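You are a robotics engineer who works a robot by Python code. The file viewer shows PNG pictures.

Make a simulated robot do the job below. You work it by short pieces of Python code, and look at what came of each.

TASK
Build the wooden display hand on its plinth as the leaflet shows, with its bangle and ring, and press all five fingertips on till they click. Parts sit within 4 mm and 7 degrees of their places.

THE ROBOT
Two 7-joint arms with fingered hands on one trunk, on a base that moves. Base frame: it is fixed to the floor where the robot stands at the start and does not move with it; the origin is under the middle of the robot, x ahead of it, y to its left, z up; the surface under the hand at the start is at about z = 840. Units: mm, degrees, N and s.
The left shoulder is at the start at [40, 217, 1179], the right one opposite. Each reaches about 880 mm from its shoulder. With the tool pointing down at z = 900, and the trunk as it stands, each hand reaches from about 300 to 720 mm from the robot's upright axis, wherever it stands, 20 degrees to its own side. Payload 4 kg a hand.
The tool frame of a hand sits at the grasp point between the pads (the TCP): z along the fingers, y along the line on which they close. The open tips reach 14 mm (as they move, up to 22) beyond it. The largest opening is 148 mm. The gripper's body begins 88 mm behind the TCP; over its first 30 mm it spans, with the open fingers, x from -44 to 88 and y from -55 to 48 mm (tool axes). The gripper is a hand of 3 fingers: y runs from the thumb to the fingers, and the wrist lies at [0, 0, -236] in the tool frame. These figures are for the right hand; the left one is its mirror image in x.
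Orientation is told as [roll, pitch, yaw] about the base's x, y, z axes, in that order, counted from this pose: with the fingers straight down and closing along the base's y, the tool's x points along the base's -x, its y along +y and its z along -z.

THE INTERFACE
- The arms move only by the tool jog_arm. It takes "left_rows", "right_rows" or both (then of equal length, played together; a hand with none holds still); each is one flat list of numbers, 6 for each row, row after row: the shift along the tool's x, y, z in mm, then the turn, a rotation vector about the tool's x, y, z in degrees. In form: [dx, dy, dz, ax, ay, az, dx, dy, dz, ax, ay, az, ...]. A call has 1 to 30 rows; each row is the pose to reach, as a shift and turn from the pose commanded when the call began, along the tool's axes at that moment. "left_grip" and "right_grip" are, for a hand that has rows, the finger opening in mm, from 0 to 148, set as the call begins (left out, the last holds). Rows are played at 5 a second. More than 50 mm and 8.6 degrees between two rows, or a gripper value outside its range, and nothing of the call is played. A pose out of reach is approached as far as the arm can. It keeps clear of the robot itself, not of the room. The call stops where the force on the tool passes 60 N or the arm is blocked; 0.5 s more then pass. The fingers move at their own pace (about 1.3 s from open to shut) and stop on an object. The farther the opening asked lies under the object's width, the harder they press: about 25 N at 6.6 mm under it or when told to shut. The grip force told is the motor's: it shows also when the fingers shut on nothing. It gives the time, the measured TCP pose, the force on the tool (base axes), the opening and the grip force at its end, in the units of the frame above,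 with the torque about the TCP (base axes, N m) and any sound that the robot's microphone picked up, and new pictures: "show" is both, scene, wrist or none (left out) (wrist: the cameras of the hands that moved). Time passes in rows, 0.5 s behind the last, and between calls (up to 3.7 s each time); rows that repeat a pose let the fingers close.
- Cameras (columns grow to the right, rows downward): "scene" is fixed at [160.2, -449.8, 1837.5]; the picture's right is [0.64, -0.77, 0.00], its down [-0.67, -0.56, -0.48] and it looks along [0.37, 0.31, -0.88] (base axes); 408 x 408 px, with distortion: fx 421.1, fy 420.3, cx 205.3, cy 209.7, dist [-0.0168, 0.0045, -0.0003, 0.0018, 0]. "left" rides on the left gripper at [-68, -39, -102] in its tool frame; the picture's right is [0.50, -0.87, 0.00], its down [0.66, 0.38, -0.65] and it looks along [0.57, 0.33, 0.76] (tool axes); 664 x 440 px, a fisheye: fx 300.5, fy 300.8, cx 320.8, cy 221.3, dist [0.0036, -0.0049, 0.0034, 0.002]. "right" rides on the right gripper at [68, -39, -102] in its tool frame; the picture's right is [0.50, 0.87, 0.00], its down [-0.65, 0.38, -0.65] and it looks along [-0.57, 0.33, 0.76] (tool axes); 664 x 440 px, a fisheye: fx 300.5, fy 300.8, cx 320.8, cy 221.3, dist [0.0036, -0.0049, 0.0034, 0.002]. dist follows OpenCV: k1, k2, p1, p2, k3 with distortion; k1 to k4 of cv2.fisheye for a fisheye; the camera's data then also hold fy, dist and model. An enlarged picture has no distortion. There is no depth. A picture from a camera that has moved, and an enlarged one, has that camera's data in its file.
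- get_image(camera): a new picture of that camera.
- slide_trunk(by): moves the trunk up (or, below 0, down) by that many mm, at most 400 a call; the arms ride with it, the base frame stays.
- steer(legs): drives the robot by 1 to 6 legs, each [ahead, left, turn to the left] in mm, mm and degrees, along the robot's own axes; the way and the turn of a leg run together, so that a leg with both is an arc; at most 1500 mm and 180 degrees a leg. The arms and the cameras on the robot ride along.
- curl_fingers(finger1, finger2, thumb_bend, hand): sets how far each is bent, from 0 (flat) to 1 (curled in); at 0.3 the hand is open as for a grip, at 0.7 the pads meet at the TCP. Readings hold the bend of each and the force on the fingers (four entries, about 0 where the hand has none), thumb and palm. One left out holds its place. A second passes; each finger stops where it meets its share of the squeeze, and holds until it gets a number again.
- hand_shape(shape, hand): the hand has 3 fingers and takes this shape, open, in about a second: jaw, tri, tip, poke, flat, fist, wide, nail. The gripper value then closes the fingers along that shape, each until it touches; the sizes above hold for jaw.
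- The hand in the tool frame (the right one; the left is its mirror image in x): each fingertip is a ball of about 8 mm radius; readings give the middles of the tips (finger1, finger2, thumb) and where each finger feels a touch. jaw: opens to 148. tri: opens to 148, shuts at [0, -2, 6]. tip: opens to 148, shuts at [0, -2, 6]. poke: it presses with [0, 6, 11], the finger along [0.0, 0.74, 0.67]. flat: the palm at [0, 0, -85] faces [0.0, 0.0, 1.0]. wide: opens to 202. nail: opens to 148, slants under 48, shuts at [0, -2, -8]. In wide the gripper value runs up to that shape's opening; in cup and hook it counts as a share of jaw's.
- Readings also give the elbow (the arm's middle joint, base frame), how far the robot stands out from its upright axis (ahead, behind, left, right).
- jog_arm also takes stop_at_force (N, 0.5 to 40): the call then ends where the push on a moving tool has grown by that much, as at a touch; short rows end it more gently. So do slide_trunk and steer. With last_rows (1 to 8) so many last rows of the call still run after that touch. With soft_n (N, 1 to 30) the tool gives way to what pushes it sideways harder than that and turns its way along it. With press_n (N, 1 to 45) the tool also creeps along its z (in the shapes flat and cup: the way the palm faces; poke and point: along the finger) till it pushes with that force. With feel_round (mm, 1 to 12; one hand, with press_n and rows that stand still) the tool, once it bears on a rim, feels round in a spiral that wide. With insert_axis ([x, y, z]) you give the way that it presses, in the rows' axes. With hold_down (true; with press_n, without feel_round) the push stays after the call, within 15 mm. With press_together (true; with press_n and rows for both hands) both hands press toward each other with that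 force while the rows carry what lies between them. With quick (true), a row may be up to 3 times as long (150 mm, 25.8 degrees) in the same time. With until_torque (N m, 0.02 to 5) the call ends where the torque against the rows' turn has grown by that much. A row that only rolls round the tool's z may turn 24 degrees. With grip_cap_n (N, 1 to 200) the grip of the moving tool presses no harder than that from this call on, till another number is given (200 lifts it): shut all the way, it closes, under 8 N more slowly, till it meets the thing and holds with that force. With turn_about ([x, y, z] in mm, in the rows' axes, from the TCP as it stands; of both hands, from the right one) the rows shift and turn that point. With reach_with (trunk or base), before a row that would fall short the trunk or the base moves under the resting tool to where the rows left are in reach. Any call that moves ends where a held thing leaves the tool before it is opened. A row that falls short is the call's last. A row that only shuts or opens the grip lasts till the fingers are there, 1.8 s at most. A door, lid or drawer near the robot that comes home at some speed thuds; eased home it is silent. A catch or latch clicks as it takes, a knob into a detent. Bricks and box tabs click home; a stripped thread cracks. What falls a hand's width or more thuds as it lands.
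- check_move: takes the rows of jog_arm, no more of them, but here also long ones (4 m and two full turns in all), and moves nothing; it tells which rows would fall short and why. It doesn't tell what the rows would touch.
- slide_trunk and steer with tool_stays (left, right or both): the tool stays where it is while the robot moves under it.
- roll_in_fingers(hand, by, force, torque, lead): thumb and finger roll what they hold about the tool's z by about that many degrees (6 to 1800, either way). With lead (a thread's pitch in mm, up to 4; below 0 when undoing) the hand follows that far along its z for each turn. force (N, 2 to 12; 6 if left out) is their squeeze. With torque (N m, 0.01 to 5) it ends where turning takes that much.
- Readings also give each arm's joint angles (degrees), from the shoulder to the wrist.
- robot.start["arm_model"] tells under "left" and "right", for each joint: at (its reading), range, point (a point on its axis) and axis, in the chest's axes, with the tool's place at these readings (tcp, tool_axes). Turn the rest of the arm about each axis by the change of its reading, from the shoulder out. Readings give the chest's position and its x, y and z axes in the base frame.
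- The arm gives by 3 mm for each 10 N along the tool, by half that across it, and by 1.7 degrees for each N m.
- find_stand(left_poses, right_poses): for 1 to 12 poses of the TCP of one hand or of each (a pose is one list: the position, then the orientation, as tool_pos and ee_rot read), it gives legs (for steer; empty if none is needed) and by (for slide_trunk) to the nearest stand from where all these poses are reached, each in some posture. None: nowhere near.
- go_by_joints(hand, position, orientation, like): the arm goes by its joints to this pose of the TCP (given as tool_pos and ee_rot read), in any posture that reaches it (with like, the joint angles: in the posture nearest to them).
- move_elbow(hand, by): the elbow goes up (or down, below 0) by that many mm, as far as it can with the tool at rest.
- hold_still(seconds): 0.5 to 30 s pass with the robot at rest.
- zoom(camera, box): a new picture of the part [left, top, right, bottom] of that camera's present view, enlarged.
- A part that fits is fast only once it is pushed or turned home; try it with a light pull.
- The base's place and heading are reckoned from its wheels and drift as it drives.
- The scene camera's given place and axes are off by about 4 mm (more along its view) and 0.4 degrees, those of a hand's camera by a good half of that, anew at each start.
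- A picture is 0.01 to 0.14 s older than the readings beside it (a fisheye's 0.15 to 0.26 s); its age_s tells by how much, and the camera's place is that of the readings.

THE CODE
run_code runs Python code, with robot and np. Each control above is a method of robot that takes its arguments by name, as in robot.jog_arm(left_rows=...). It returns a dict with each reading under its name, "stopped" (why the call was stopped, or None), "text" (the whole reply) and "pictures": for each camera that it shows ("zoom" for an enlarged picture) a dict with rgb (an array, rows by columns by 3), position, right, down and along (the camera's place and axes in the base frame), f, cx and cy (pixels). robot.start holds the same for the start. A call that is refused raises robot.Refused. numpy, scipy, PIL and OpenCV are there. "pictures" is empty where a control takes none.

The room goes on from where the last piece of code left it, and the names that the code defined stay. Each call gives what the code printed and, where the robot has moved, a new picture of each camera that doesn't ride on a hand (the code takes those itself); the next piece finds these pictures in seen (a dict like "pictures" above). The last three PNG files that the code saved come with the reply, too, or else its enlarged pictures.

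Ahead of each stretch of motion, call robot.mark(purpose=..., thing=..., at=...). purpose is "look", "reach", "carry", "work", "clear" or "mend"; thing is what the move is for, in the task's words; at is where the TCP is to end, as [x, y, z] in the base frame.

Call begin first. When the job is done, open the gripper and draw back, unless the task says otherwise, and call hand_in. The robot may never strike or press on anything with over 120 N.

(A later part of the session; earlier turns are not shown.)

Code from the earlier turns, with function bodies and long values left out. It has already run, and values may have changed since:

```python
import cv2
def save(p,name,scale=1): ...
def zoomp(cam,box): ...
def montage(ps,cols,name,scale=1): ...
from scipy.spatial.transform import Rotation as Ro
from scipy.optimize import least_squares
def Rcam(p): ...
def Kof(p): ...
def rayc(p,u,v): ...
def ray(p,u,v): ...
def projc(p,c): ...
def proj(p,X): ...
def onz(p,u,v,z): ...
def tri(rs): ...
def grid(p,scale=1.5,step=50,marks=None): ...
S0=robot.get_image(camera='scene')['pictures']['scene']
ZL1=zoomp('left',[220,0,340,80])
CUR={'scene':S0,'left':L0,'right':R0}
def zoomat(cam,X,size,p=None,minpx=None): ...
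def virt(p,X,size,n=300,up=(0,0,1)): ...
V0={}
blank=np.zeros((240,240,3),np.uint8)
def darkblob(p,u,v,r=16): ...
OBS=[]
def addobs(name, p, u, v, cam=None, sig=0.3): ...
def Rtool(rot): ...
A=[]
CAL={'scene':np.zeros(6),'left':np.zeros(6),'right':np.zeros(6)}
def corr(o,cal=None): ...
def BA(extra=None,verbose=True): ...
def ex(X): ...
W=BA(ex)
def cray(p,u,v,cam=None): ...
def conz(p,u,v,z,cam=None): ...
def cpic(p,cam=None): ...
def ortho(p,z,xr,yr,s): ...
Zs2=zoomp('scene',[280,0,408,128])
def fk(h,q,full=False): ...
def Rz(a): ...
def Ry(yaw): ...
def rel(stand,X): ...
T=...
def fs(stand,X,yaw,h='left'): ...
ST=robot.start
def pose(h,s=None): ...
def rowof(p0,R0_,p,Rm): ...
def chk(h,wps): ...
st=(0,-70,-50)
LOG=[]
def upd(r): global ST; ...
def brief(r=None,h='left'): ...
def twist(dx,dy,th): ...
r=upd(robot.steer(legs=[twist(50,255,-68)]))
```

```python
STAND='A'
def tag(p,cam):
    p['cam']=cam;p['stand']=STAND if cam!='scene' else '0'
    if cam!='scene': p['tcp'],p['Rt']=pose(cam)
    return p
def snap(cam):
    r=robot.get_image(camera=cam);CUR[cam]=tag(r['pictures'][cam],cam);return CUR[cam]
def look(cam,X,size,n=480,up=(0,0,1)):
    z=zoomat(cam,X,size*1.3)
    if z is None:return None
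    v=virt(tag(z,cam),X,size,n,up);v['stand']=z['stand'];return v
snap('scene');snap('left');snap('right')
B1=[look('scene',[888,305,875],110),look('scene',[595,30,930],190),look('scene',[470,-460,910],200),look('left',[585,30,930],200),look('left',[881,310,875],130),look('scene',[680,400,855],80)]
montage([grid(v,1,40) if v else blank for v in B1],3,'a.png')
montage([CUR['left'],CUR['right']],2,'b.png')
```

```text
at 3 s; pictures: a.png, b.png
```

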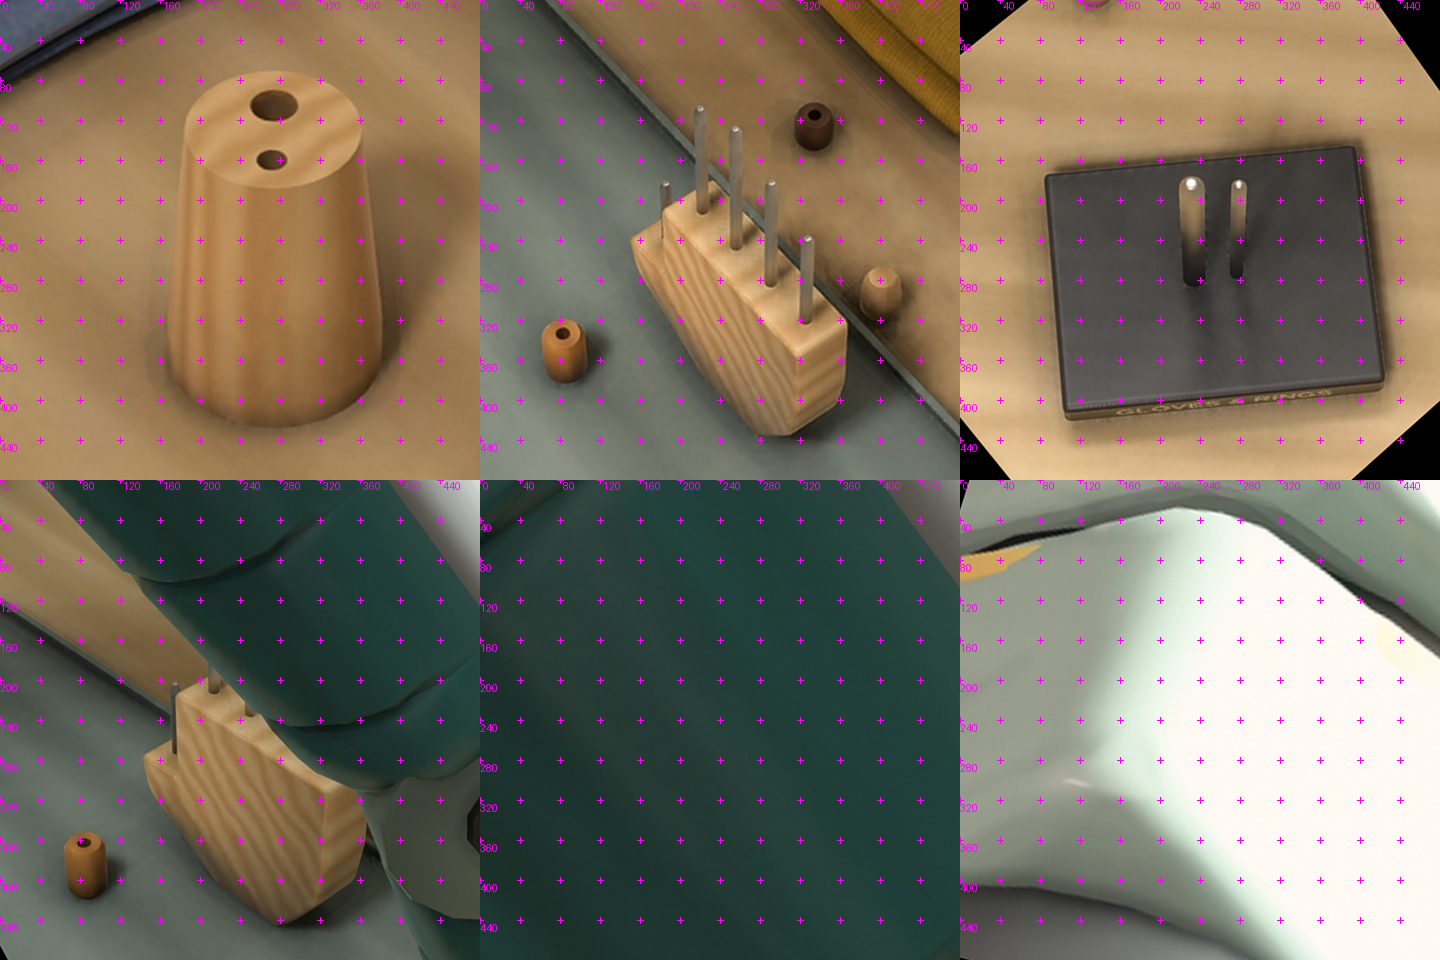

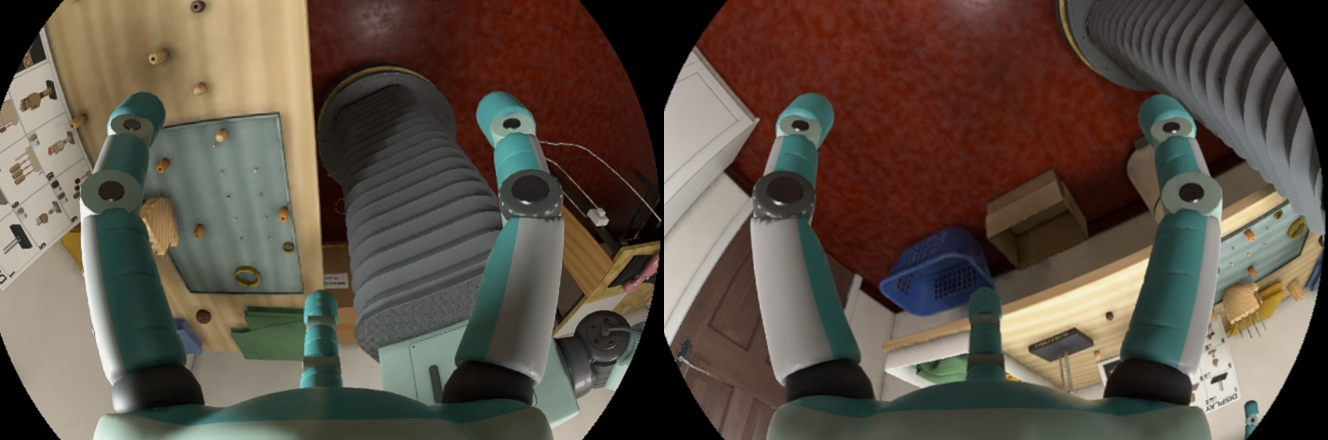

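```python
for o in OBS:o.setdefault('stand','0')
SO={'0':np.zeros(3),'A':np.zeros(3)}   # reported -> world: dx,dy,dyaw about the stand's centre
SC={'0':np.zeros(3),'A':np.array([48.6,255.1,0])}
def addobs(name,p,u,v,cam=None,sig=0.3):
    o,d=ray(p,u,v); OBS.append(dict(name=name,cam=cam or p['cam'],o=o,d=d,Rt=p.get('Rt'),sig=sig,stand=p.get('stand','0')))
def r2w(X,st=None,so=None):
    st=st or STAND;s=(so or SO)[st];return Rz(s[2])@(np.array(X,float)-SC[st])+SC[st]+[s[0],s[1],0]
def w2r(X,st=None):
    st=st or STAND;s=SO[st];return Rz(-s[2])@(np.array(X,float)-SC[st]-[s[0],s[1],0])+SC[st]
def rv(v):
    return cv2.Rodrigues(np.asarray(v,float))[0]
def Rz(a):
    c,s=np.cos(np.radians(a)),np.sin(np.radians(a));return np.array([[c,-s,0],[s,c,0],[0,0,1.]])
def corr(o,cal=None,so=None,world=True):
    c=(cal or CAL)[o['cam']];Rt=o['Rt'] if o['Rt'] is not None else np.eye(3)
    oo,d=o['o']+Rt@c[:3],rv(np.radians(Rt@c[3:]))@o['d'];st=o.get('stand','0')
    if world and st!='0': oo=r2w(oo,st,so);d=Rz((so or SO)[st][2])@d
    return oo,d
def cray(p,u,v,cam=None,world=True):
    o,d=ray(p,u,v);return corr(dict(o=o,d=d,cam=cam or p['cam'],Rt=p.get('Rt'),stand=p.get('stand','0')),world=world)
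def conz(p,u,v,z,cam=None,world=True):
    o,d=cray(p,u,v,cam,world);return o+d*(z-o[2])/d[2]
def wpic(p):
    q=cpic(p);st=p.get('stand','0')
    if st!='0':
        q['position']=r2w(q['position'],st)
        for k in('right','down','along'):q[k]=Rz(SO[st][2])@q[k]
    return q
def BA(extra=None,show=None):
    from collections import Counter
    cnt=Counter(o['name'] for o in OBS);names=sorted(n for n in cnt if cnt[n]>1)
    ob=[o for o in OBS if cnt[o['name']]>1];ix={n:i for i,n in enumerate(names)}
    X0=[tri([corr(o) for o in ob if o['name']==n])[0] for n in names];sts=[s for s in SO if s!='0'];k=18+3*len(sts)
    def un(x): return {'scene':x[:6],'left':x[6:12],'right':x[12:18]},{'0':np.zeros(3),**{s:x[18+3*i:21+3*i] for i,s in enumerate(sts)}},x[k:].reshape(-1,3)
    I=np.array([ix[o['name']] for o in ob]);sg=np.array([o['sig'] for o in ob])[:,None];cache={}
    def f(x):
        cal,so,X=un(x);r=[x[:6]/[5,5,6,.45,.45,.45],x[6:12]/[2.3,2.3,2.3,.25,.25,.25],x[12:18]/[2.3,2.3,2.3,.25,.25,.25]]+[so[s]/[8,8,1] for s in sts]
        key=x[:k].tobytes()
        if key not in cache: cache[key]=np.array([corr(o,cal,so) for o in ob])
        od=cache[key];r.append((np.cross(X[I]-od[:,0],od[:,1])/sg).ravel())
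        if extra:r.append(np.array(extra({n:X[i] for n,i in ix.items()})))
        return np.concatenate(r)
    s=least_squares(f,np.concatenate([CAL['scene'],CAL['left'],CAL['right']]+[SO[s] for s in sts]+[np.ravel(X0)]),method='lm')
    cal,so,X=un(s.x);CAL.update(cal);SO.update(so)
    sd=np.sqrt(np.diag(np.linalg.inv(s.jac.T@s.jac)))
    print('cost %.1f n %d'%(s.cost,len(ob)),CAL,SO,'sd left',sd[6:12])
    for n in names:
        if show is None or any(n.startswith(a) for a in show):print(n,X[ix[n]],[round(float(np.linalg.norm(np.cross(X[ix[n]]-corr(o)[0],corr(o)[1]))),2) for o in ob if o['name']==n])
    W.update({n:X[i] for n,i in ix.items()})
def lookw(cam,X,size,n=240): return look(cam,w2r(X) if cam!='scene' else X+np.array([6,-8,0]),size,n)
its=[('left',k) for k in ['long3','dark3','med1','med2','med3','cap3','cap4','long2']]+[('right',k) for k in ['dark3','rodA','med3','p0_4']]
V1=[lookw(c,W[k],60) for c,k in its]
V1+=[look('left',[672,407,866],70,240),look('right',[590,30,980],100,240),look('right',[881,310,900],100,240)]
montage([grid(v,1,40) if v else blank for v in V1],5,'a.png')
B2=[look('right',[460,-457,910],200),look('right',[585,30,930],200),look('scene',[592,15,985],110)]
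montage([grid(v,1,40) if v else blank for v in B2],3,'b.png')
```

```text
at 3 s; pictures: a.png, b.png
```

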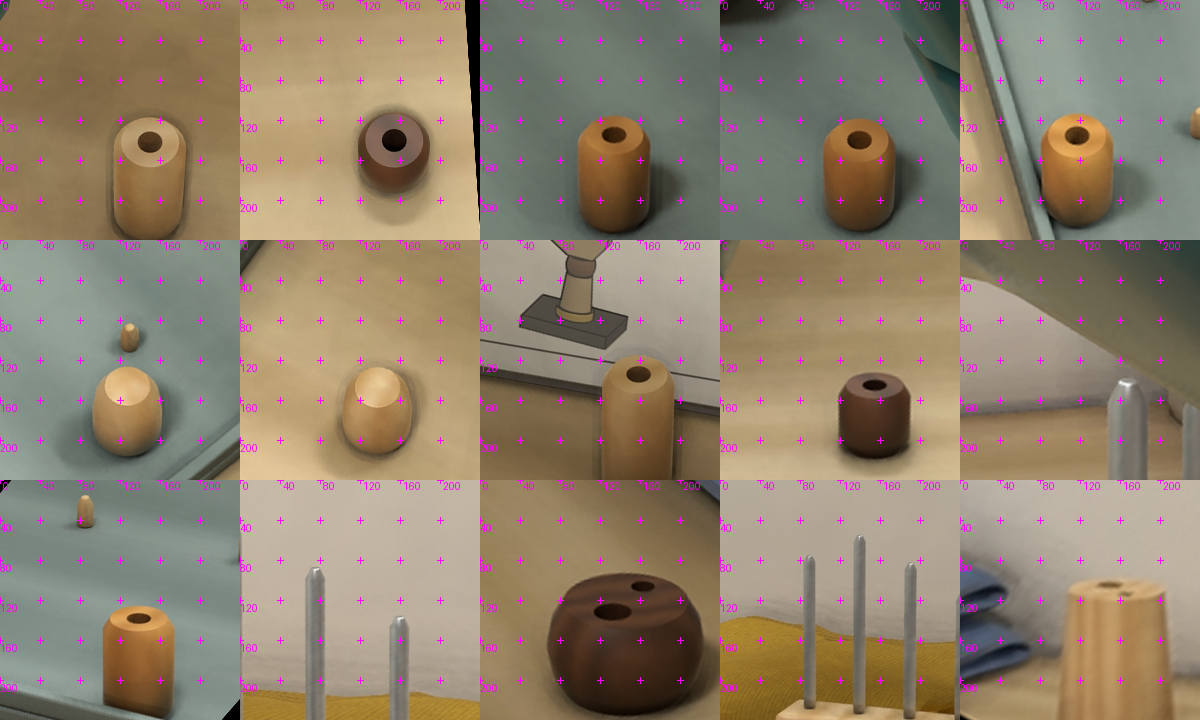

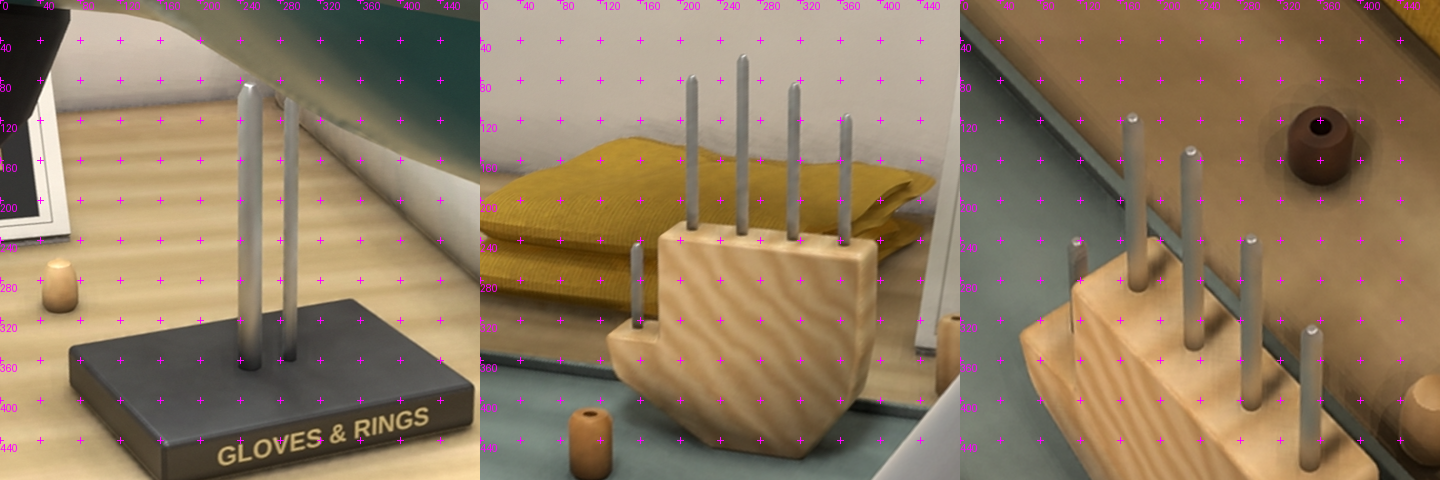

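```python
pts=[(150,142),(153,140),(134,135),(139,140),(117,136),(127.5,146),(137,147),(158,134),(154,145),(166.5,142),(138,138),(159,138.5)]
for (c,k),v,(u,w) in zip(its,V1,pts):
    if k[:3] in('lon','med','dar'):u,w=darkblob(v,u,w,16)
    addobs(k,v,u,w,sig=.3)
v=V0['long2','scene'];addobs('long2',v,*darkblob(v,115,94),sig=.4)
addobs('ballA',V1[12],132,131.5);addobs('ballB',V1[12],162.5,106);addobs('ballA',A[5],191,198);addobs('ballB',A[5],282.5,135)
addobs('faA',B1[0],274,105.3,sig=.4);addobs('faB',B1[0],271.7,159.5,sig=.4);addobs('faA',V1[14],149,104.5,sig=.7);addobs('faB',V1[14],164.5,114,sig=.7)
for i,(a,b) in enumerate(zip([(157,242.5),(212.5,75),(263,54.5),(314,82),(367.5,114.5)],[(116.5,241),(172.5,117),(231,150),(291,238),(351.5,328.5)])):
    addobs('p0_%d'%i,B2[1],*a,sig=.4);addobs('p0_%d'%i,B2[2],*b,sig=.4)
addobs('p0_1',ZL1,94.5,224.7);addobs('p0_2',ZL1,195,146)
addobs('rodA',B1[2],231,184,sig=.5);addobs('rodB',B1[2],279,184,sig=.5)
BA(ex)
def zon(p,u,v,xy):
    o,d=cray(p,u,v);t=np.dot(np.array(xy[:2])-o[:2],d[:2])/np.dot(d[:2],d[:2]);return o+t*d
print('pin feet z',[round(zon(B2[1],*q,W['p0_%d'%i])[2],1) for i,q in enumerate([(157,326),(212.5,228.5),(262.5,233),(313,238),(364.5,243.5)])])
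print('rod feet',zon(B2[0],250,366,W['rodA']),zon(B2[0],290,359,W['rodB']))
print('plinth',[conz(B1[2],*q,858) for q in [(86,175),(394,147),(424,381),(105,410)]])
for i in range(4):print(W['p0_%d'%(i+1)]-W['p0_%d'%i])
```

```text
cost 10.7 n 80 {'scene': array([-3.29,  2.49,  2.03,  0.38,  0.4 ,  0.17]), 'left': array([ 1.33,  0.04,  1.11,  0.11, -0.08,  0.26]), 'right': array([-1.95, -0.7 , -0.83, -0.2 , -0.08, -0.13])} {'0': array([0., 0., 0.]), 'A': array([-0.68,  1.73,  0.97])} sd left [1.82 1.9  1.61 0.06 0.07 0.15]
ballA [665.21 402.02 867.32] [0.03, 0.03]
ballB [681.52 411.39 867.25] [0.05, 0.05]
bangle [478.5  234.34 858.54] [0.4, 0.23]
cap1 [653.92  16.42 863.24] [0.17, 0.16]
cap2 [ 609.25 -118.56  869.4 ] [0.18, 0.14]
cap3 [ 419.05 -104.46  869.43] [0.16, 0.07, 0.05, 0.07]
cap4 [ 433.42 -182.8   863.2 ] [0.09, 0.05, 0.15, 0.04]
cap5 [ 604.92 -405.87  863.25] [0.06, 0.04]
dark1 [695.3  101.99 857.42] [0.14, 0.12]
dark2 [ 555.2  -188.1   857.43] [0.06, 0.04]
dark3 [ 405.07 -302.73  857.39] [0.17, 0.15, 0.09, 0.08, 0.13]
faA [887.14 316.23 910.84] [0.01, 0.03]
faB [874.12 303.48 910.65] [0.01, 0.04]
long1 [678.52 -46.17 878.56] [0.08, 0.07]
long2 [ 684.16 -201.19  878.85] [0.0, 0.0, 0.0]
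long3 [ 477.61 -250.85  878.55] [0.07, 0.09, 0.08]
med1 [531.95  79.52 873.51] [0.13, 0.14, 0.15]
med2 [540.79 -74.64 873.53] [0.12, 0.08, 0.04]
med3 [353.86  60.53 873.5 ] [0.11, 0.11, 0.16, 0.15]
p0_0 [587.89  76.49 929.96] [0.16, 0.15, 0.12, 0.31]
p0_1 [ 585.64   51.46 1003.77] [0.21, 0.03, 0.1]
p0_2 [ 583.74   29.54 1013.73] [0.02, 0.03, 0.03]
p0_3 [ 581.81    7.68 1003.79] [0.38, 0.1, 0.11, 0.32, 0.03]
p0_4 [579.81 -14.11 992.55] [0.3, 0.26, 0.18, 0.52, 0.26]
ring [364.97 155.24 854.6 ] [0.02, 0.01]
rodA [ 459.09 -447.65  983.83] [0.06, 0.19, 0.11, 0.38]
rodB [ 460.15 -466.19  978.16] [0.09, 0.02, 0.05]
pin feet z [np.float64(893.0), np.float64(938.7), np.float64(938.9), np.float64(939.0), np.float64(938.9)]
rod feet [ 458.95 -448.02  861.93] [ 460.01 -466.54  861.87]
plinth [array([ 509.4 , -383.33,  858.  ]), array([ 518.21, -520.64,  858.  ]), array([ 410.4 , -528.15,  858.  ]), array([ 401.9 , -390.46,  858.  ])]
[ -2.26 -25.03  73.81]
[ -1.9  -21.92   9.96]
[ -1.93 -21.87  -9.94]
[ -2.   -21.78 -11.24]
at 3 s; pictures: none, as the robot has not moved
```

```python
Zw=tag(zoomp('right',[420,280,664,440]),'right');print({k:(v if k!='rgb' else v.shape) for k,v in Zw.items() if k in('f','cx','cy','rgb')})
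Zw2=tag(zoomp('left',[0,250,200,440]),'left');print({k:(v if k!='rgb' else v.shape) for k,v in Zw2.items() if k in('f','cx','cy','rgb')})
mk=lambda p:[proj(wpic(p),conz(Zs2,165,0,z)) for z in (1250,1300,1350,1400,1450,1500)]
print(mk(Zw),mk(Zw2))
montage([grid(Zw,1,50,mk(Zw)),grid(Zw2,1,50,mk(Zw2))],2,'a.png')
```

```text
{'f': 342.4, 'cx': -70.4, 'cy': -70.4, 'rgb': (664, 664, 3)}
{'f': 324.9, 'cx': 696.6, 'cy': -32.9, 'rgb': (664, 664, 3)}
[array([422.78, 385.02]), array([440.8 , 446.54]), array([464.15, 526.24]), array([495.6 , 633.58]), array([540.24, 785.95]), array([ 608.58, 1019.23])] [array([-578.78,  289.82]), array([-1068.58,   470.23]), array([-2641.02,  1049.44]), array([ 28829.71, -10542.69]), array([2828.84, -965.37]), array([1647.73, -530.31])]
at 3 s; pictures: a.png
```

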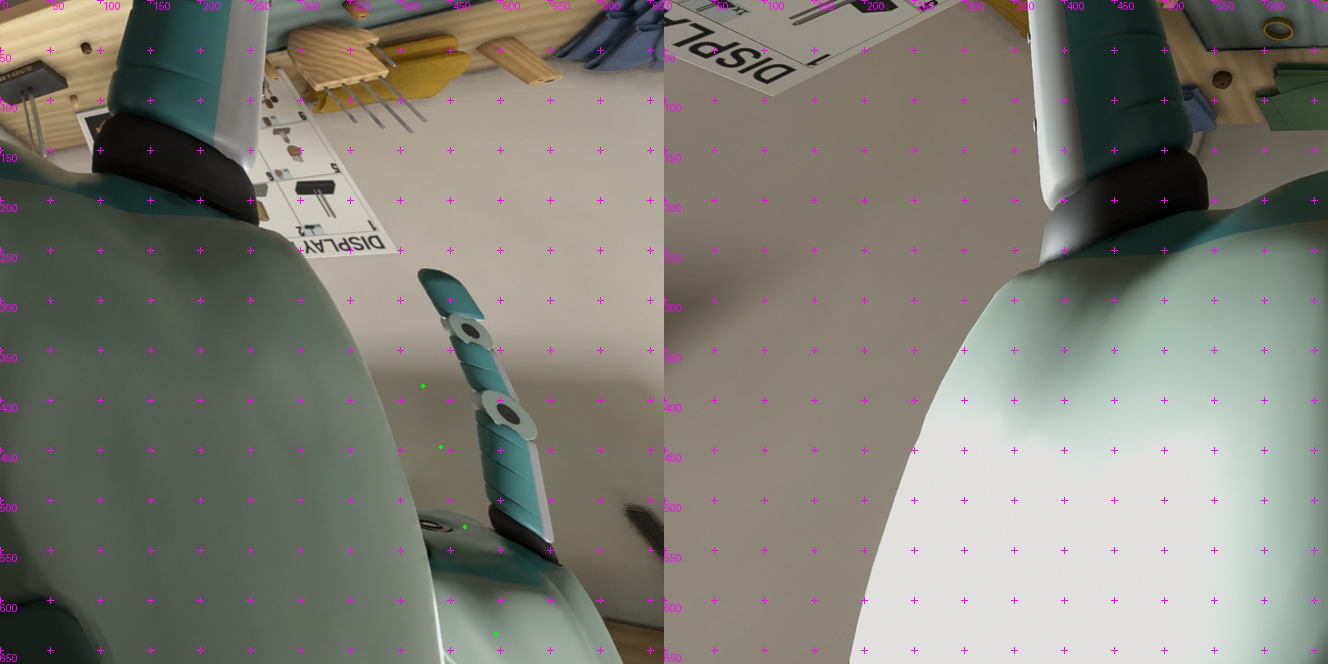

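```python
def onwall(p,u,v):
    o,d=cray(p,u,v);n=np.array([1,-.075,0]);t=(986-n@o)/(n@d);return o+t*d
print([onwall(Zw,*q) for q in [(610,620),(660,628),(630,510),(660,545),(500,365)]])
print('leaflet top left',tri([cray(Zw,398,253),cray(Zw2,110,96),cray(S0,268,64)]))
Zw3=tag(zoomp('right',[500,330,664,440]),'right')
montage([grid(Zw3,1,50,mk(Zw3))],1,'a.png')
```

```text
[array([ 980.19,  -77.48, 1419.18]), array([ 983.1 ,  -38.72, 1418.18]), array([ 987.08,   14.46, 1342.01]), array([ 987.21,   16.14, 1364.09]), array([ 985.96,   -0.54, 1227.46])]
leaflet top left (array([ 872.64,  -34.7 , 1106.7 ]), [0.41, 1.29, 1.6])
at 3 s; pictures: a.png
```

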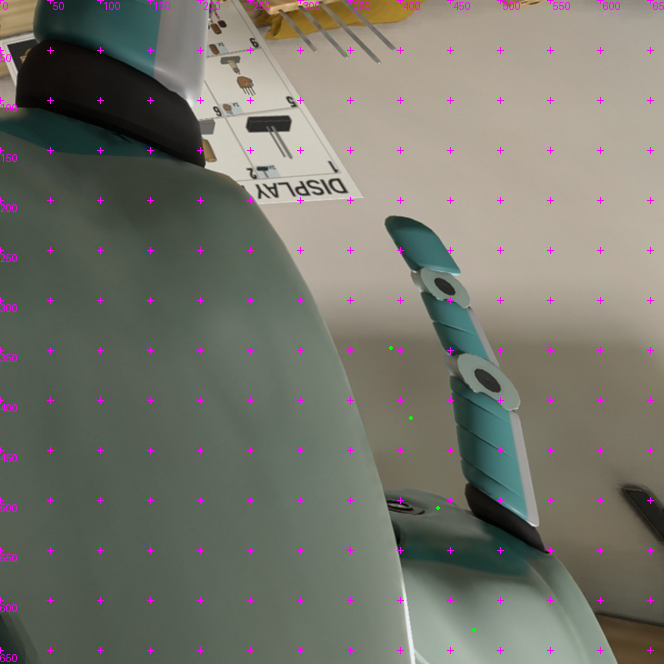

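```python
def yawof(Rm): M=Rm@np.diag([-1.,1,-1]);return np.degrees(np.arctan2(M[1,0],M[0,0]))
def plan(h,wps,v=45.,w=8.,acc=16.,blend=70.,vend=None):
    """wps: (pos, R or yaw or None); rounded corners, eased ends; returns rows"""
    p0,R0_=pose(h);pts=[np.r_[p0,0,0,0]];Rl=R0_
    for p,y in wps:
        Rm=Rl if y is None else (Ry(y) if np.isscalar(y) else y);Rl=Rm
        pts.append(np.r_[np.array(p,float),np.degrees(Ro.from_matrix(R0_.T@Rm).as_rotvec())])
    pts=np.array(pts);D=[pts[0]]
    for i in range(1,len(pts)-1):
        a,b,c=pts[i-1:i+2];la,lc=np.linalg.norm((a-b)[:3])+1e-6,np.linalg.norm((c-b)[:3])+1e-6
        s=b+(a-b)*min(blend/la,.5 if i>1 else .7);e=b+(c-b)*min(blend/lc,.5 if i<len(pts)-2 else .7)
        D+=list(np.linspace(D[-1],s,60)[1:])+[(1-t)**2*s+2*t*(1-t)*b+t*t*e for t in np.linspace(0,1,60)[1:]]
    D+=list(np.linspace(D[-1],pts[-1],120)[1:]);D=np.array(D);dd=np.diff(D,axis=0)
    ds=np.maximum(np.linalg.norm(dd[:,:3],axis=1),np.linalg.norm(dd[:,3:],axis=1)*v/w)+1e-9;s=np.r_[0,np.cumsum(ds)];Ls=s[-1]
    sm=(s[1:]+s[:-1])/2;vel=np.minimum(v,np.minimum(np.sqrt(2*acc*sm+(acc/2)**2),np.sqrt(2*acc*(Ls-sm)+(acc/3)**2)))
    t=np.r_[0,np.cumsum(ds/vel)];n=max(1,int(np.ceil(t[-1])));tt=np.linspace(0,t[-1],n+1)[1:]
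    Q=np.stack([np.interp(tt,t,D[:,k]) for k in range(6)],1)
    return np.c_[(Q[:,:3]-p0)@R0_,Q[:,3:]]
def fl(rows): return [float(x) for x in np.ravel(rows)]
def go(h,wps,grip=None,hold=0,check=True,v=45.,w=8.,acc=16.,blend=70.,**kw):
    rows=plan(h,wps,v,w,acc,blend)
    if hold: rows=np.r_[rows,np.repeat(rows[-1:],hold,0)]
    assert len(rows)<=30,len(rows)
    if check:
        t=robot.check_move(**{h+'_rows':fl(rows)})['text']
        assert t.startswith('every row'),t
    if grip is not None: kw[h+'_grip']=float(grip)
    r=upd(robot.jog_arm(**{h+'_rows':fl(rows)},**kw));brief(r,h)
    print('   rows',len(rows),'err',np.array(r[h+'_tool_pos'])-wps[-1][0]);return r
FA=w2r([881.3,310.5,910.7]);print(FA)
ang=lambda a,b:np.degrees(np.arctan2(*(np.array(b)-a)[[1,0]]))
print('fa dir',ang(W['faA'],W['faB']),'rods',ang(W['rodA'],W['rodB']))
robot.mark(purpose='reach',thing='forearm of the display hand',at=[float(FA[0]),float(FA[1]),900.])
go('left',[([640,90,1110],-20),([FA[0]-4,FA[1],975],14)],grip=80,blend=150)
snap('left');snap('scene')
C1=[look('left',FA+[0,0,-10],110),look('scene',[888,305,925],200),look('left',w2r(W['ballA']),80)]
montage([grid(v,1,40) if v else blank for v in C1],3,'a.png');save(CUR['left'],'b.png',1.5)
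```

```text
[882.76 294.71 910.7 ]
fa dir -135.59274006922902 rods -86.73009524377055
t 9.0 stop None pos [878.9, 297.1, 974.3] rot [-0.4, 0.0, 14.1] F [-0.8, -0.8, 0.0] T [0.01, 0.02, 0.0] w 80.1 gf 0.1 q [129.2, 89.1, -122.0, 48.3, -133.5, 117.3, -88.2] elb [617.3, 401.0, 1186.6] {}
   rows 21 err [ 0.14  2.39 -0.7 ]
at 9 s; pictures: scene, a.png, b.png
```

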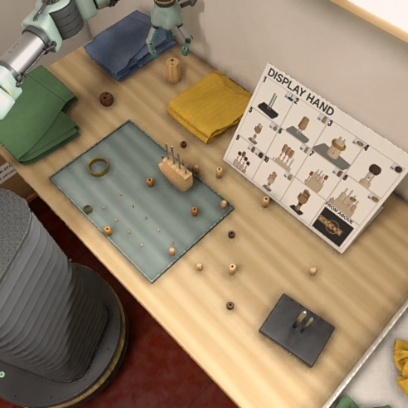

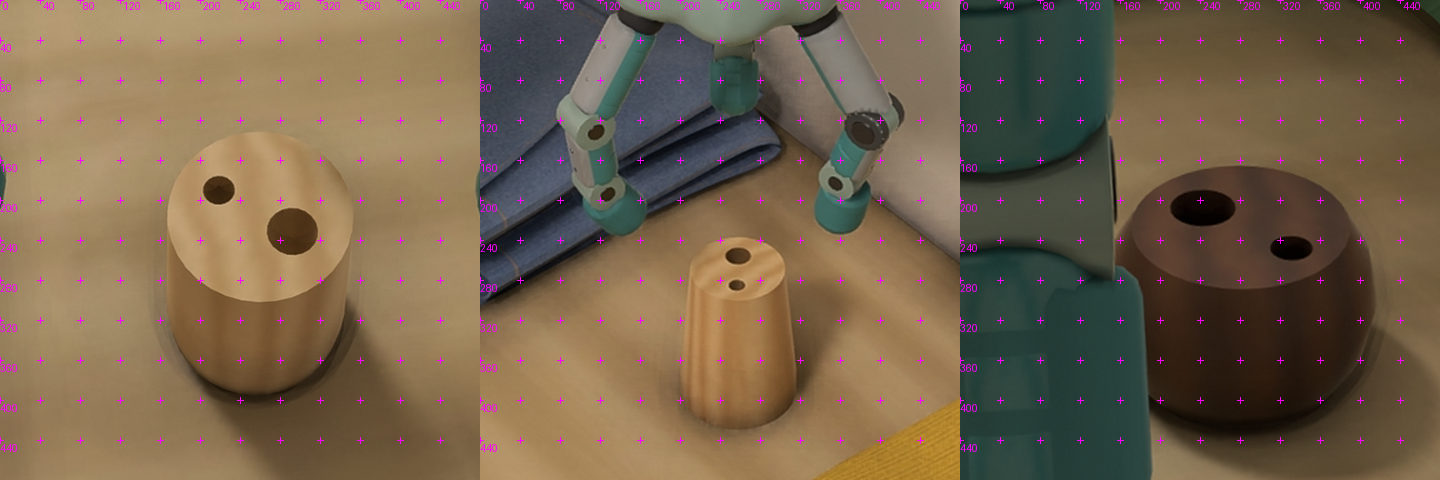

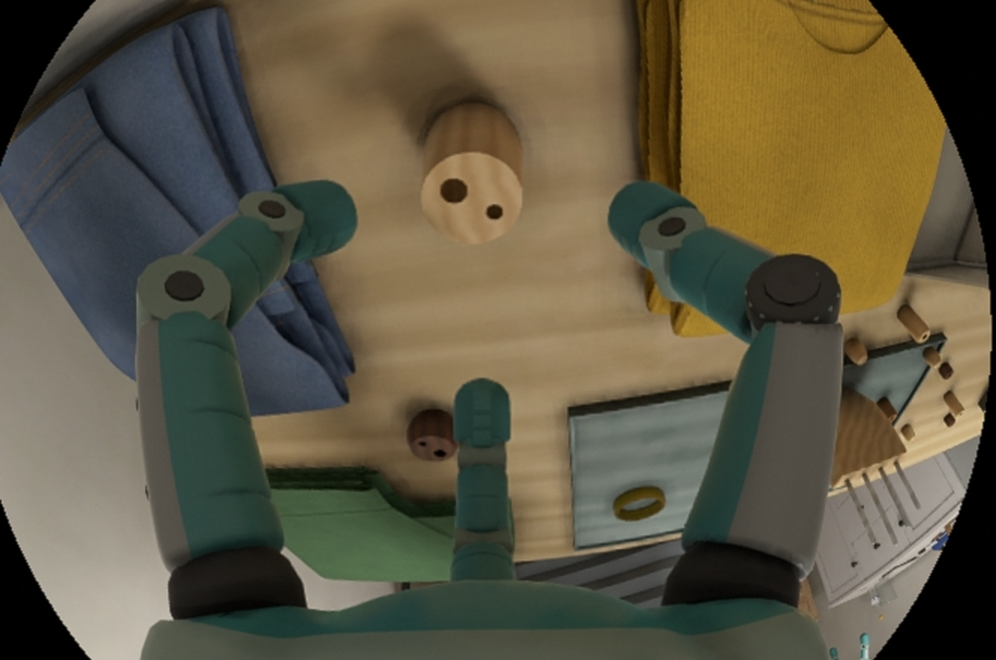

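```python
print(ST['left_fingertips'],ST['left_bend'])
for n,v,q,r in [('faA',C1[0],(292,231),40),('faB',C1[0],(218.5,189.5),26),('ballA',C1[2],(242.5,207),44),('ballB',C1[2],(331,248),30)]:
    u=darkblob(v,*q,r);print(n,q,u);addobs(n,v,*u,sig=.25)
its=[('left',k) for k in ['p0_0','p0_2','p0_4','long1','dark2','bangle']]
V1=[lookw(c,W[k],90 if k=='bangle' else 60) for c,k in its]
montage([grid(v,1,40,[proj(wpic(v),W[k])]) if v else blank for v,(c,k) in zip(V1,its)],6,'a.png')
BA(ex,['fa','ball'])
```

```text
[[-40.8, 23.9, 5.0], [42.7, 24.7, 5.3], [0.4, -47.9, 6.2]] [0.48, 0.48, 0.48]
faA (292, 231) (292.0477475047208, 231.0635734196565)
faB (218.5, 189.5) (218.45773294908741, 189.93227665706053)
ballA (242.5, 207) (242.3264716504153, 207.65980498374864)
ballB (331, 248) (330.81068162926016, 247.8640897755611)
cost 14.3 n 84 {'scene': array([-4.15,  2.56,  0.71,  0.39,  0.4 ,  0.28]), 'left': array([ 3.62, -0.31,  1.34,  0.06, -0.02,  0.09]), 'right': array([-0.96, -0.48, -1.26, -0.2 , -0.06, -0.28])} {'0': array([0., 0., 0.]), 'A': array([-0.55, -0.72,  0.92])} sd left [1.23 1.3  1.61 0.05 0.05 0.1 ]
ballA [660.31 399.35 870.42] [0.11, 0.18, 0.12]
ballB [676.41 408.53 870.46] [0.13, 0.11, 0.1]
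faA [883.7  316.39 911.38] [0.21, 0.38, 0.06]
faB [870.43 303.37 911.45] [0.19, 0.16, 0.07]
at 9 s; pictures: a.png
```

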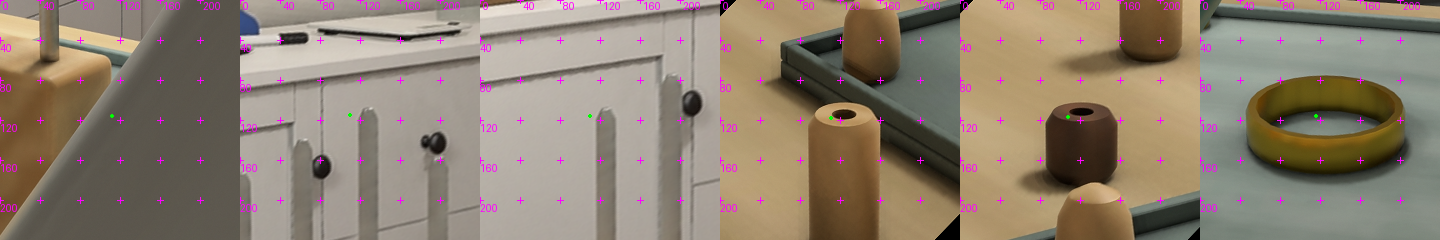

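```python
addobs('p0_2',V1[1],128,108.5);addobs('p0_4',V1[2],125.5,107.5);addobs('long1',V1[3],124.3,113.8);addobs('dark2',V1[4],121.3,111.5);addobs('bangle',V1[5],125,106,sig=.5)
BA(ex)
e=(W['faB']-W['faA']);e/=np.linalg.norm(e);FAw=W['faA']+e*8.2;FA=w2r(FAw);print(FAw,FA, 'ctr ray',w2r(conz(C1[0],260,215,FAw[2])))
```

```text
cost 19.0 n 89 {'scene': array([-4.88,  3.47, -1.07,  0.43,  0.34,  0.29]), 'left': array([ 4.85, -0.04,  1.31,  0.01, -0.08,  0.1 ]), 'right': array([-0.72,  0.92, -1.48, -0.21, -0.07, -0.27])} {'0': array([0., 0., 0.]), 'A': array([-0.99, -0.54,  0.93])} sd left [1.06 1.23 1.6  0.04 0.04 0.1 ]
ballA [659.64 399.56 870.98] [0.1, 0.1, 0.04]
ballB [675.72 408.7  871.06] [0.16, 0.16, 0.03]
bangle [474.75 232.94 862.04] [0.25, 0.43, 0.81]
cap1 [650.25  17.29 865.09] [0.25, 0.2]
cap2 [ 605.98 -117.35  871.31] [0.18, 0.14]
cap3 [ 416.54 -103.74  871.33] [0.15, 0.06, 0.04, 0.04]
cap4 [ 431.05 -181.65  865.03] [0.07, 0.11, 0.16, 0.02]
cap5 [ 602.31 -403.47  865.11] [0.17, 0.11]
dark1 [691.28 102.64 859.32] [0.25, 0.17]
dark2 [ 552.35 -186.8   859.37] [0.04, 0.11, 0.15]
dark3 [ 403.12 -301.16  859.24] [0.13, 0.42, 0.16, 0.09, 0.14]
faA [882.54 316.61 912.37] [0.2, 0.43, 0.04]
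faB [869.34 303.66 912.39] [0.17, 0.32, 0.04]
long1 [674.88 -45.16 880.46] [0.06, 0.17, 0.18]
long2 [ 680.43 -199.58  881.3 ] [0.06, 0.06, 0.06]
long3 [ 475.15 -249.4   880.44] [0.06, 0.1, 0.11]
med1 [528.43  79.55 875.71] [0.12, 0.12, 0.23]
med2 [537.57 -73.9  875.7 ] [0.14, 0.11, 0.12]
med3 [351.23  60.18 875.67] [0.12, 0.12, 0.18, 0.12]
p0_0 [584.01  76.52 931.99] [0.19, 0.07, 0.08, 0.2]
p0_1 [ 581.77   51.53 1005.41] [0.17, 0.1, 0.06]
p0_2 [ 579.92   29.84 1015.17] [0.14, 0.18, 0.12, 0.22]
p0_3 [ 578.11    7.98 1005.36] [0.32, 0.15, 0.09, 0.35, 0.04]
p0_4 [576.18 -13.72 994.22] [0.35, 0.26, 0.24, 0.48, 0.29, 0.14]
ring [362.12 154.34 857.14] [0.01, 0.01]
rodA [ 456.93 -445.44  985.46] [0.1, 0.29, 0.13, 0.48]
rodB [ 457.74 -463.81  980.35] [0.07, 0.01, 0.06]
[876.69 310.87 912.38] [878.49 297.94 912.38] ctr ray [879.12 297.97 912.38]
at 9 s; pictures: none, as the robot has not moved
```

```python
def tipsw(h='left'):
    p,Rm=pose(h);return [p+Rm@np.array(t) for t in ST[h+'_fingertips']]
def circ3(X,r,o,n=36):
    a=np.array(X)-o;a/=np.linalg.norm(a);u=np.cross(a,[0,0,1.]);u/=np.linalg.norm(u);w=np.cross(a,u)
    return [X+r*(np.cos(t)*u+np.sin(t)*w) for t in np.linspace(0,2*np.pi,n,endpoint=False)]
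ims=[]
TV=[look('left',t,50,400) for t in tipsw()]
for cal in (0,1):
    for v,t in zip(TV,tipsw()):
        q=cpic(v) if cal else v
        ims.append(grid(v,1,400,list(proj(q,np.array(circ3(t,8,q['position'])+[t])))))
montage(ims,3,'a.png')
```

```text
at 9 s; pictures: a.png
```

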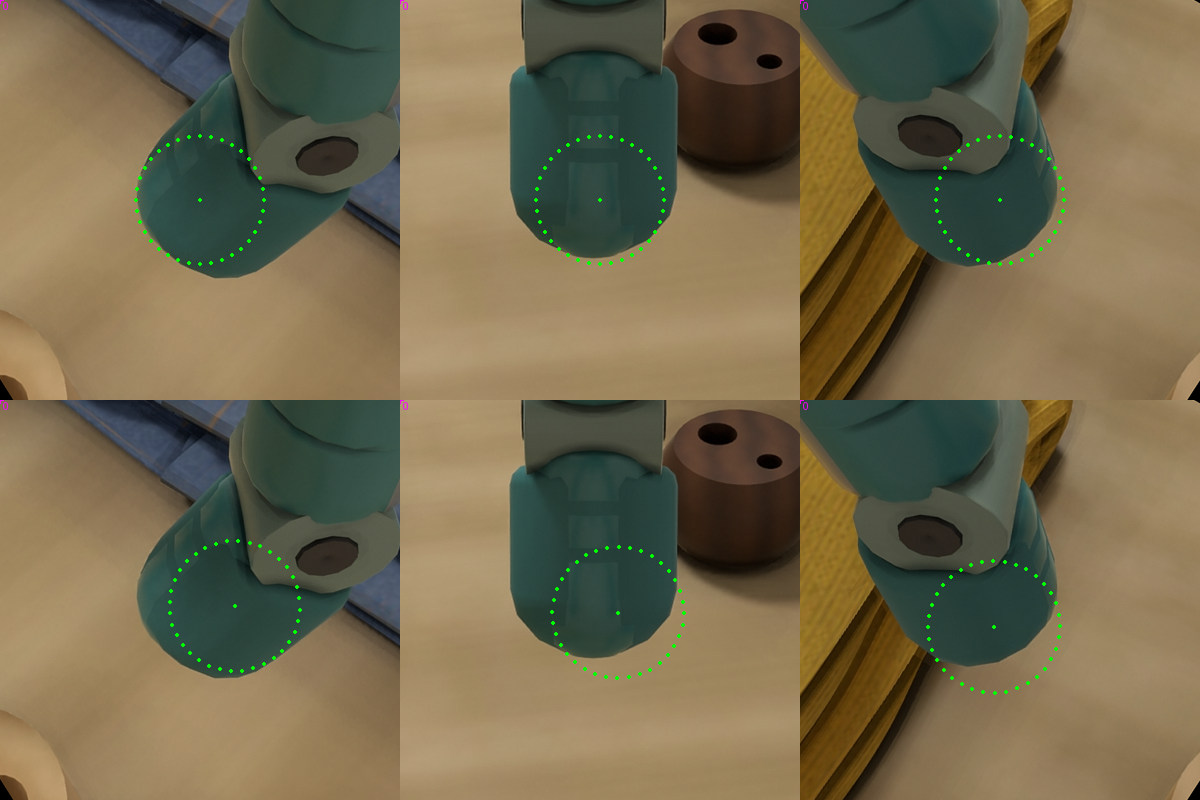

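```python
for z in (908,911,914):
    a=onz(C1[0],292.05,231.06,z);b=onz(C1[0],218.46,189.93,z);print(z,a,b,np.linalg.norm(a-b),onz(C1[0],260,215,z),np.linalg.norm(onz(C1[0],167.5,216,z)-onz(C1[0],353,216,z)))
go('left',[([882.8,298.8,935],14),([882.8,298.8,892],14)],grip=62,v=25,acc=10,blend=20)
snap('left');snap('scene')
p,Rm=pose('left')
D1=[look('left',p+[0,0,5],110),look('scene',[888,305,890],110)]
montage([grid(v,1.4,40) for v in D1],2,'a.png');print(ST['left_fingertips'])
```

```text
908 [886.65 305.68 908.  ] [872.77 292.46 908.  ] 19.167217822356015 [881.11 299.87 908.  ] 41.22991436546719
911 [887.81 305.16 911.  ] [874.17 292.18 911.  ] 18.82877371719378 [882.36 299.45 911.  ] 40.50189939727174
914 [888.97 304.64 914.  ] [875.57 291.89 914.  ] 18.490329612031502 [883.62 299.04 914.  ] 39.77388442907644
t 10.5 stop None pos [882.1, 299.4, 891.6] rot [0.3, 0.3, 14.1] F [0.0, 0.2, -0.1] T [0.06, 0.03, -0.01] w 60.7 gf 0.1 q [110.4, 86.7, -128.0, 44.5, -104.7, 94.3, -79.9] elb [621.0, 386.5, 1177.1] {}
   rows 6 err [-0.7  0.6 -0.4]
[[-32.7, 18.7, 6.3], [34.3, 18.4, 5.4], [0.2, -39.5, 5.9]]
at 11 s; pictures: scene, a.png
```

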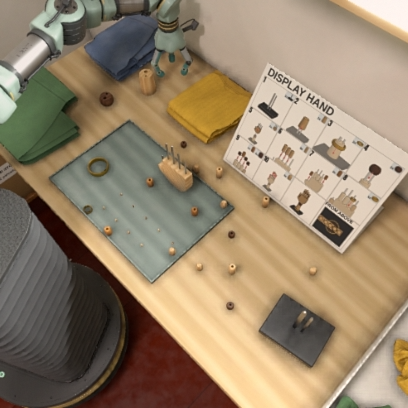

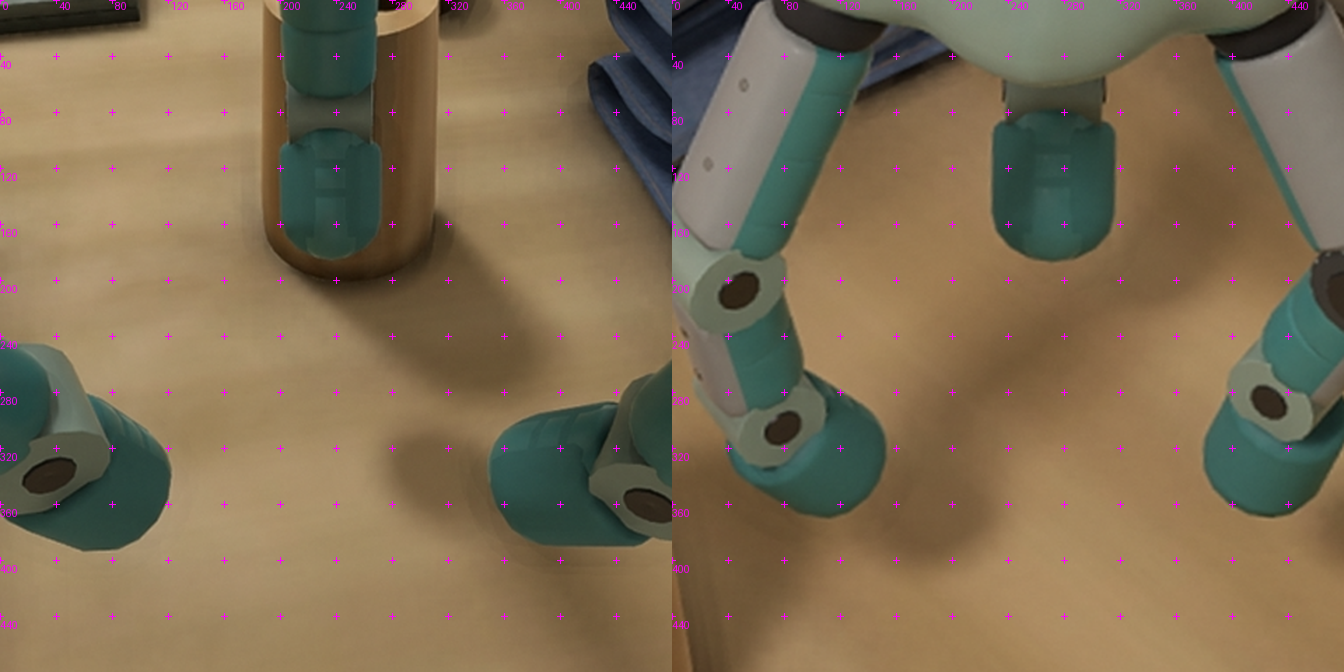

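```python
print(ST['text'][:700])
X=conz(S0,148,80,875);print(X)
D2=[look('scene',X+[6,-8,0],130),look('left',w2r(X),130)]
montage([grid(v,1.4,40) for v in D2],2,'a.png')
a=np.asarray(S0['rgb']);b=np.asarray(CUR['scene']['rgb'])
montage([a,b],2,'b.png',1.7);save(CUR['left'],'c.png',1.5)
```

```text
t: 10.5
left_tool_pos: [882.1, 299.4, 891.6]
left_ee_rot: [0.3, 0.3, 14.1]
left_force: [0.0, 0.2, -0.1]
left_torque: [0.06, 0.03, -0.01]
left_gripper_width: 60.7
left_grip_force: 0.1
left_shape: jaw
left_bend: [0.54, 0.53, 0.53]
left_finger forces: [0.0, 0.0, 0.0, 0.1, 0.0, 0.1]
left_fingertips: [[-32.7, 18.7, 6.3], [34.3, 18.4, 5.4], [0.2, -39.5, 5.9]]
left_joint angles: [110.4, 86.7, -128.0, 44.5, -104.7, 94.3, -79.9]
left_elbow: [621.0, 386.5, 1177.1]
right_tool_pos: [-172.6, -224.7, 1078.4]
right_ee_rot: [0.0, 0.1, -68.2]
right_force: [-0.3, 0.6, 0.2]
right_torque: [0.02, -0.04, -0.03]
right_gripper_width: 147.8
right_grip_force: 0.0
right_shape: jaw
right_bend: [0.3, 0.3, 0.3]
right_fin
[796.96 345.54 875.  ]
at 11 s; pictures: a.png, b.png, c.png
```

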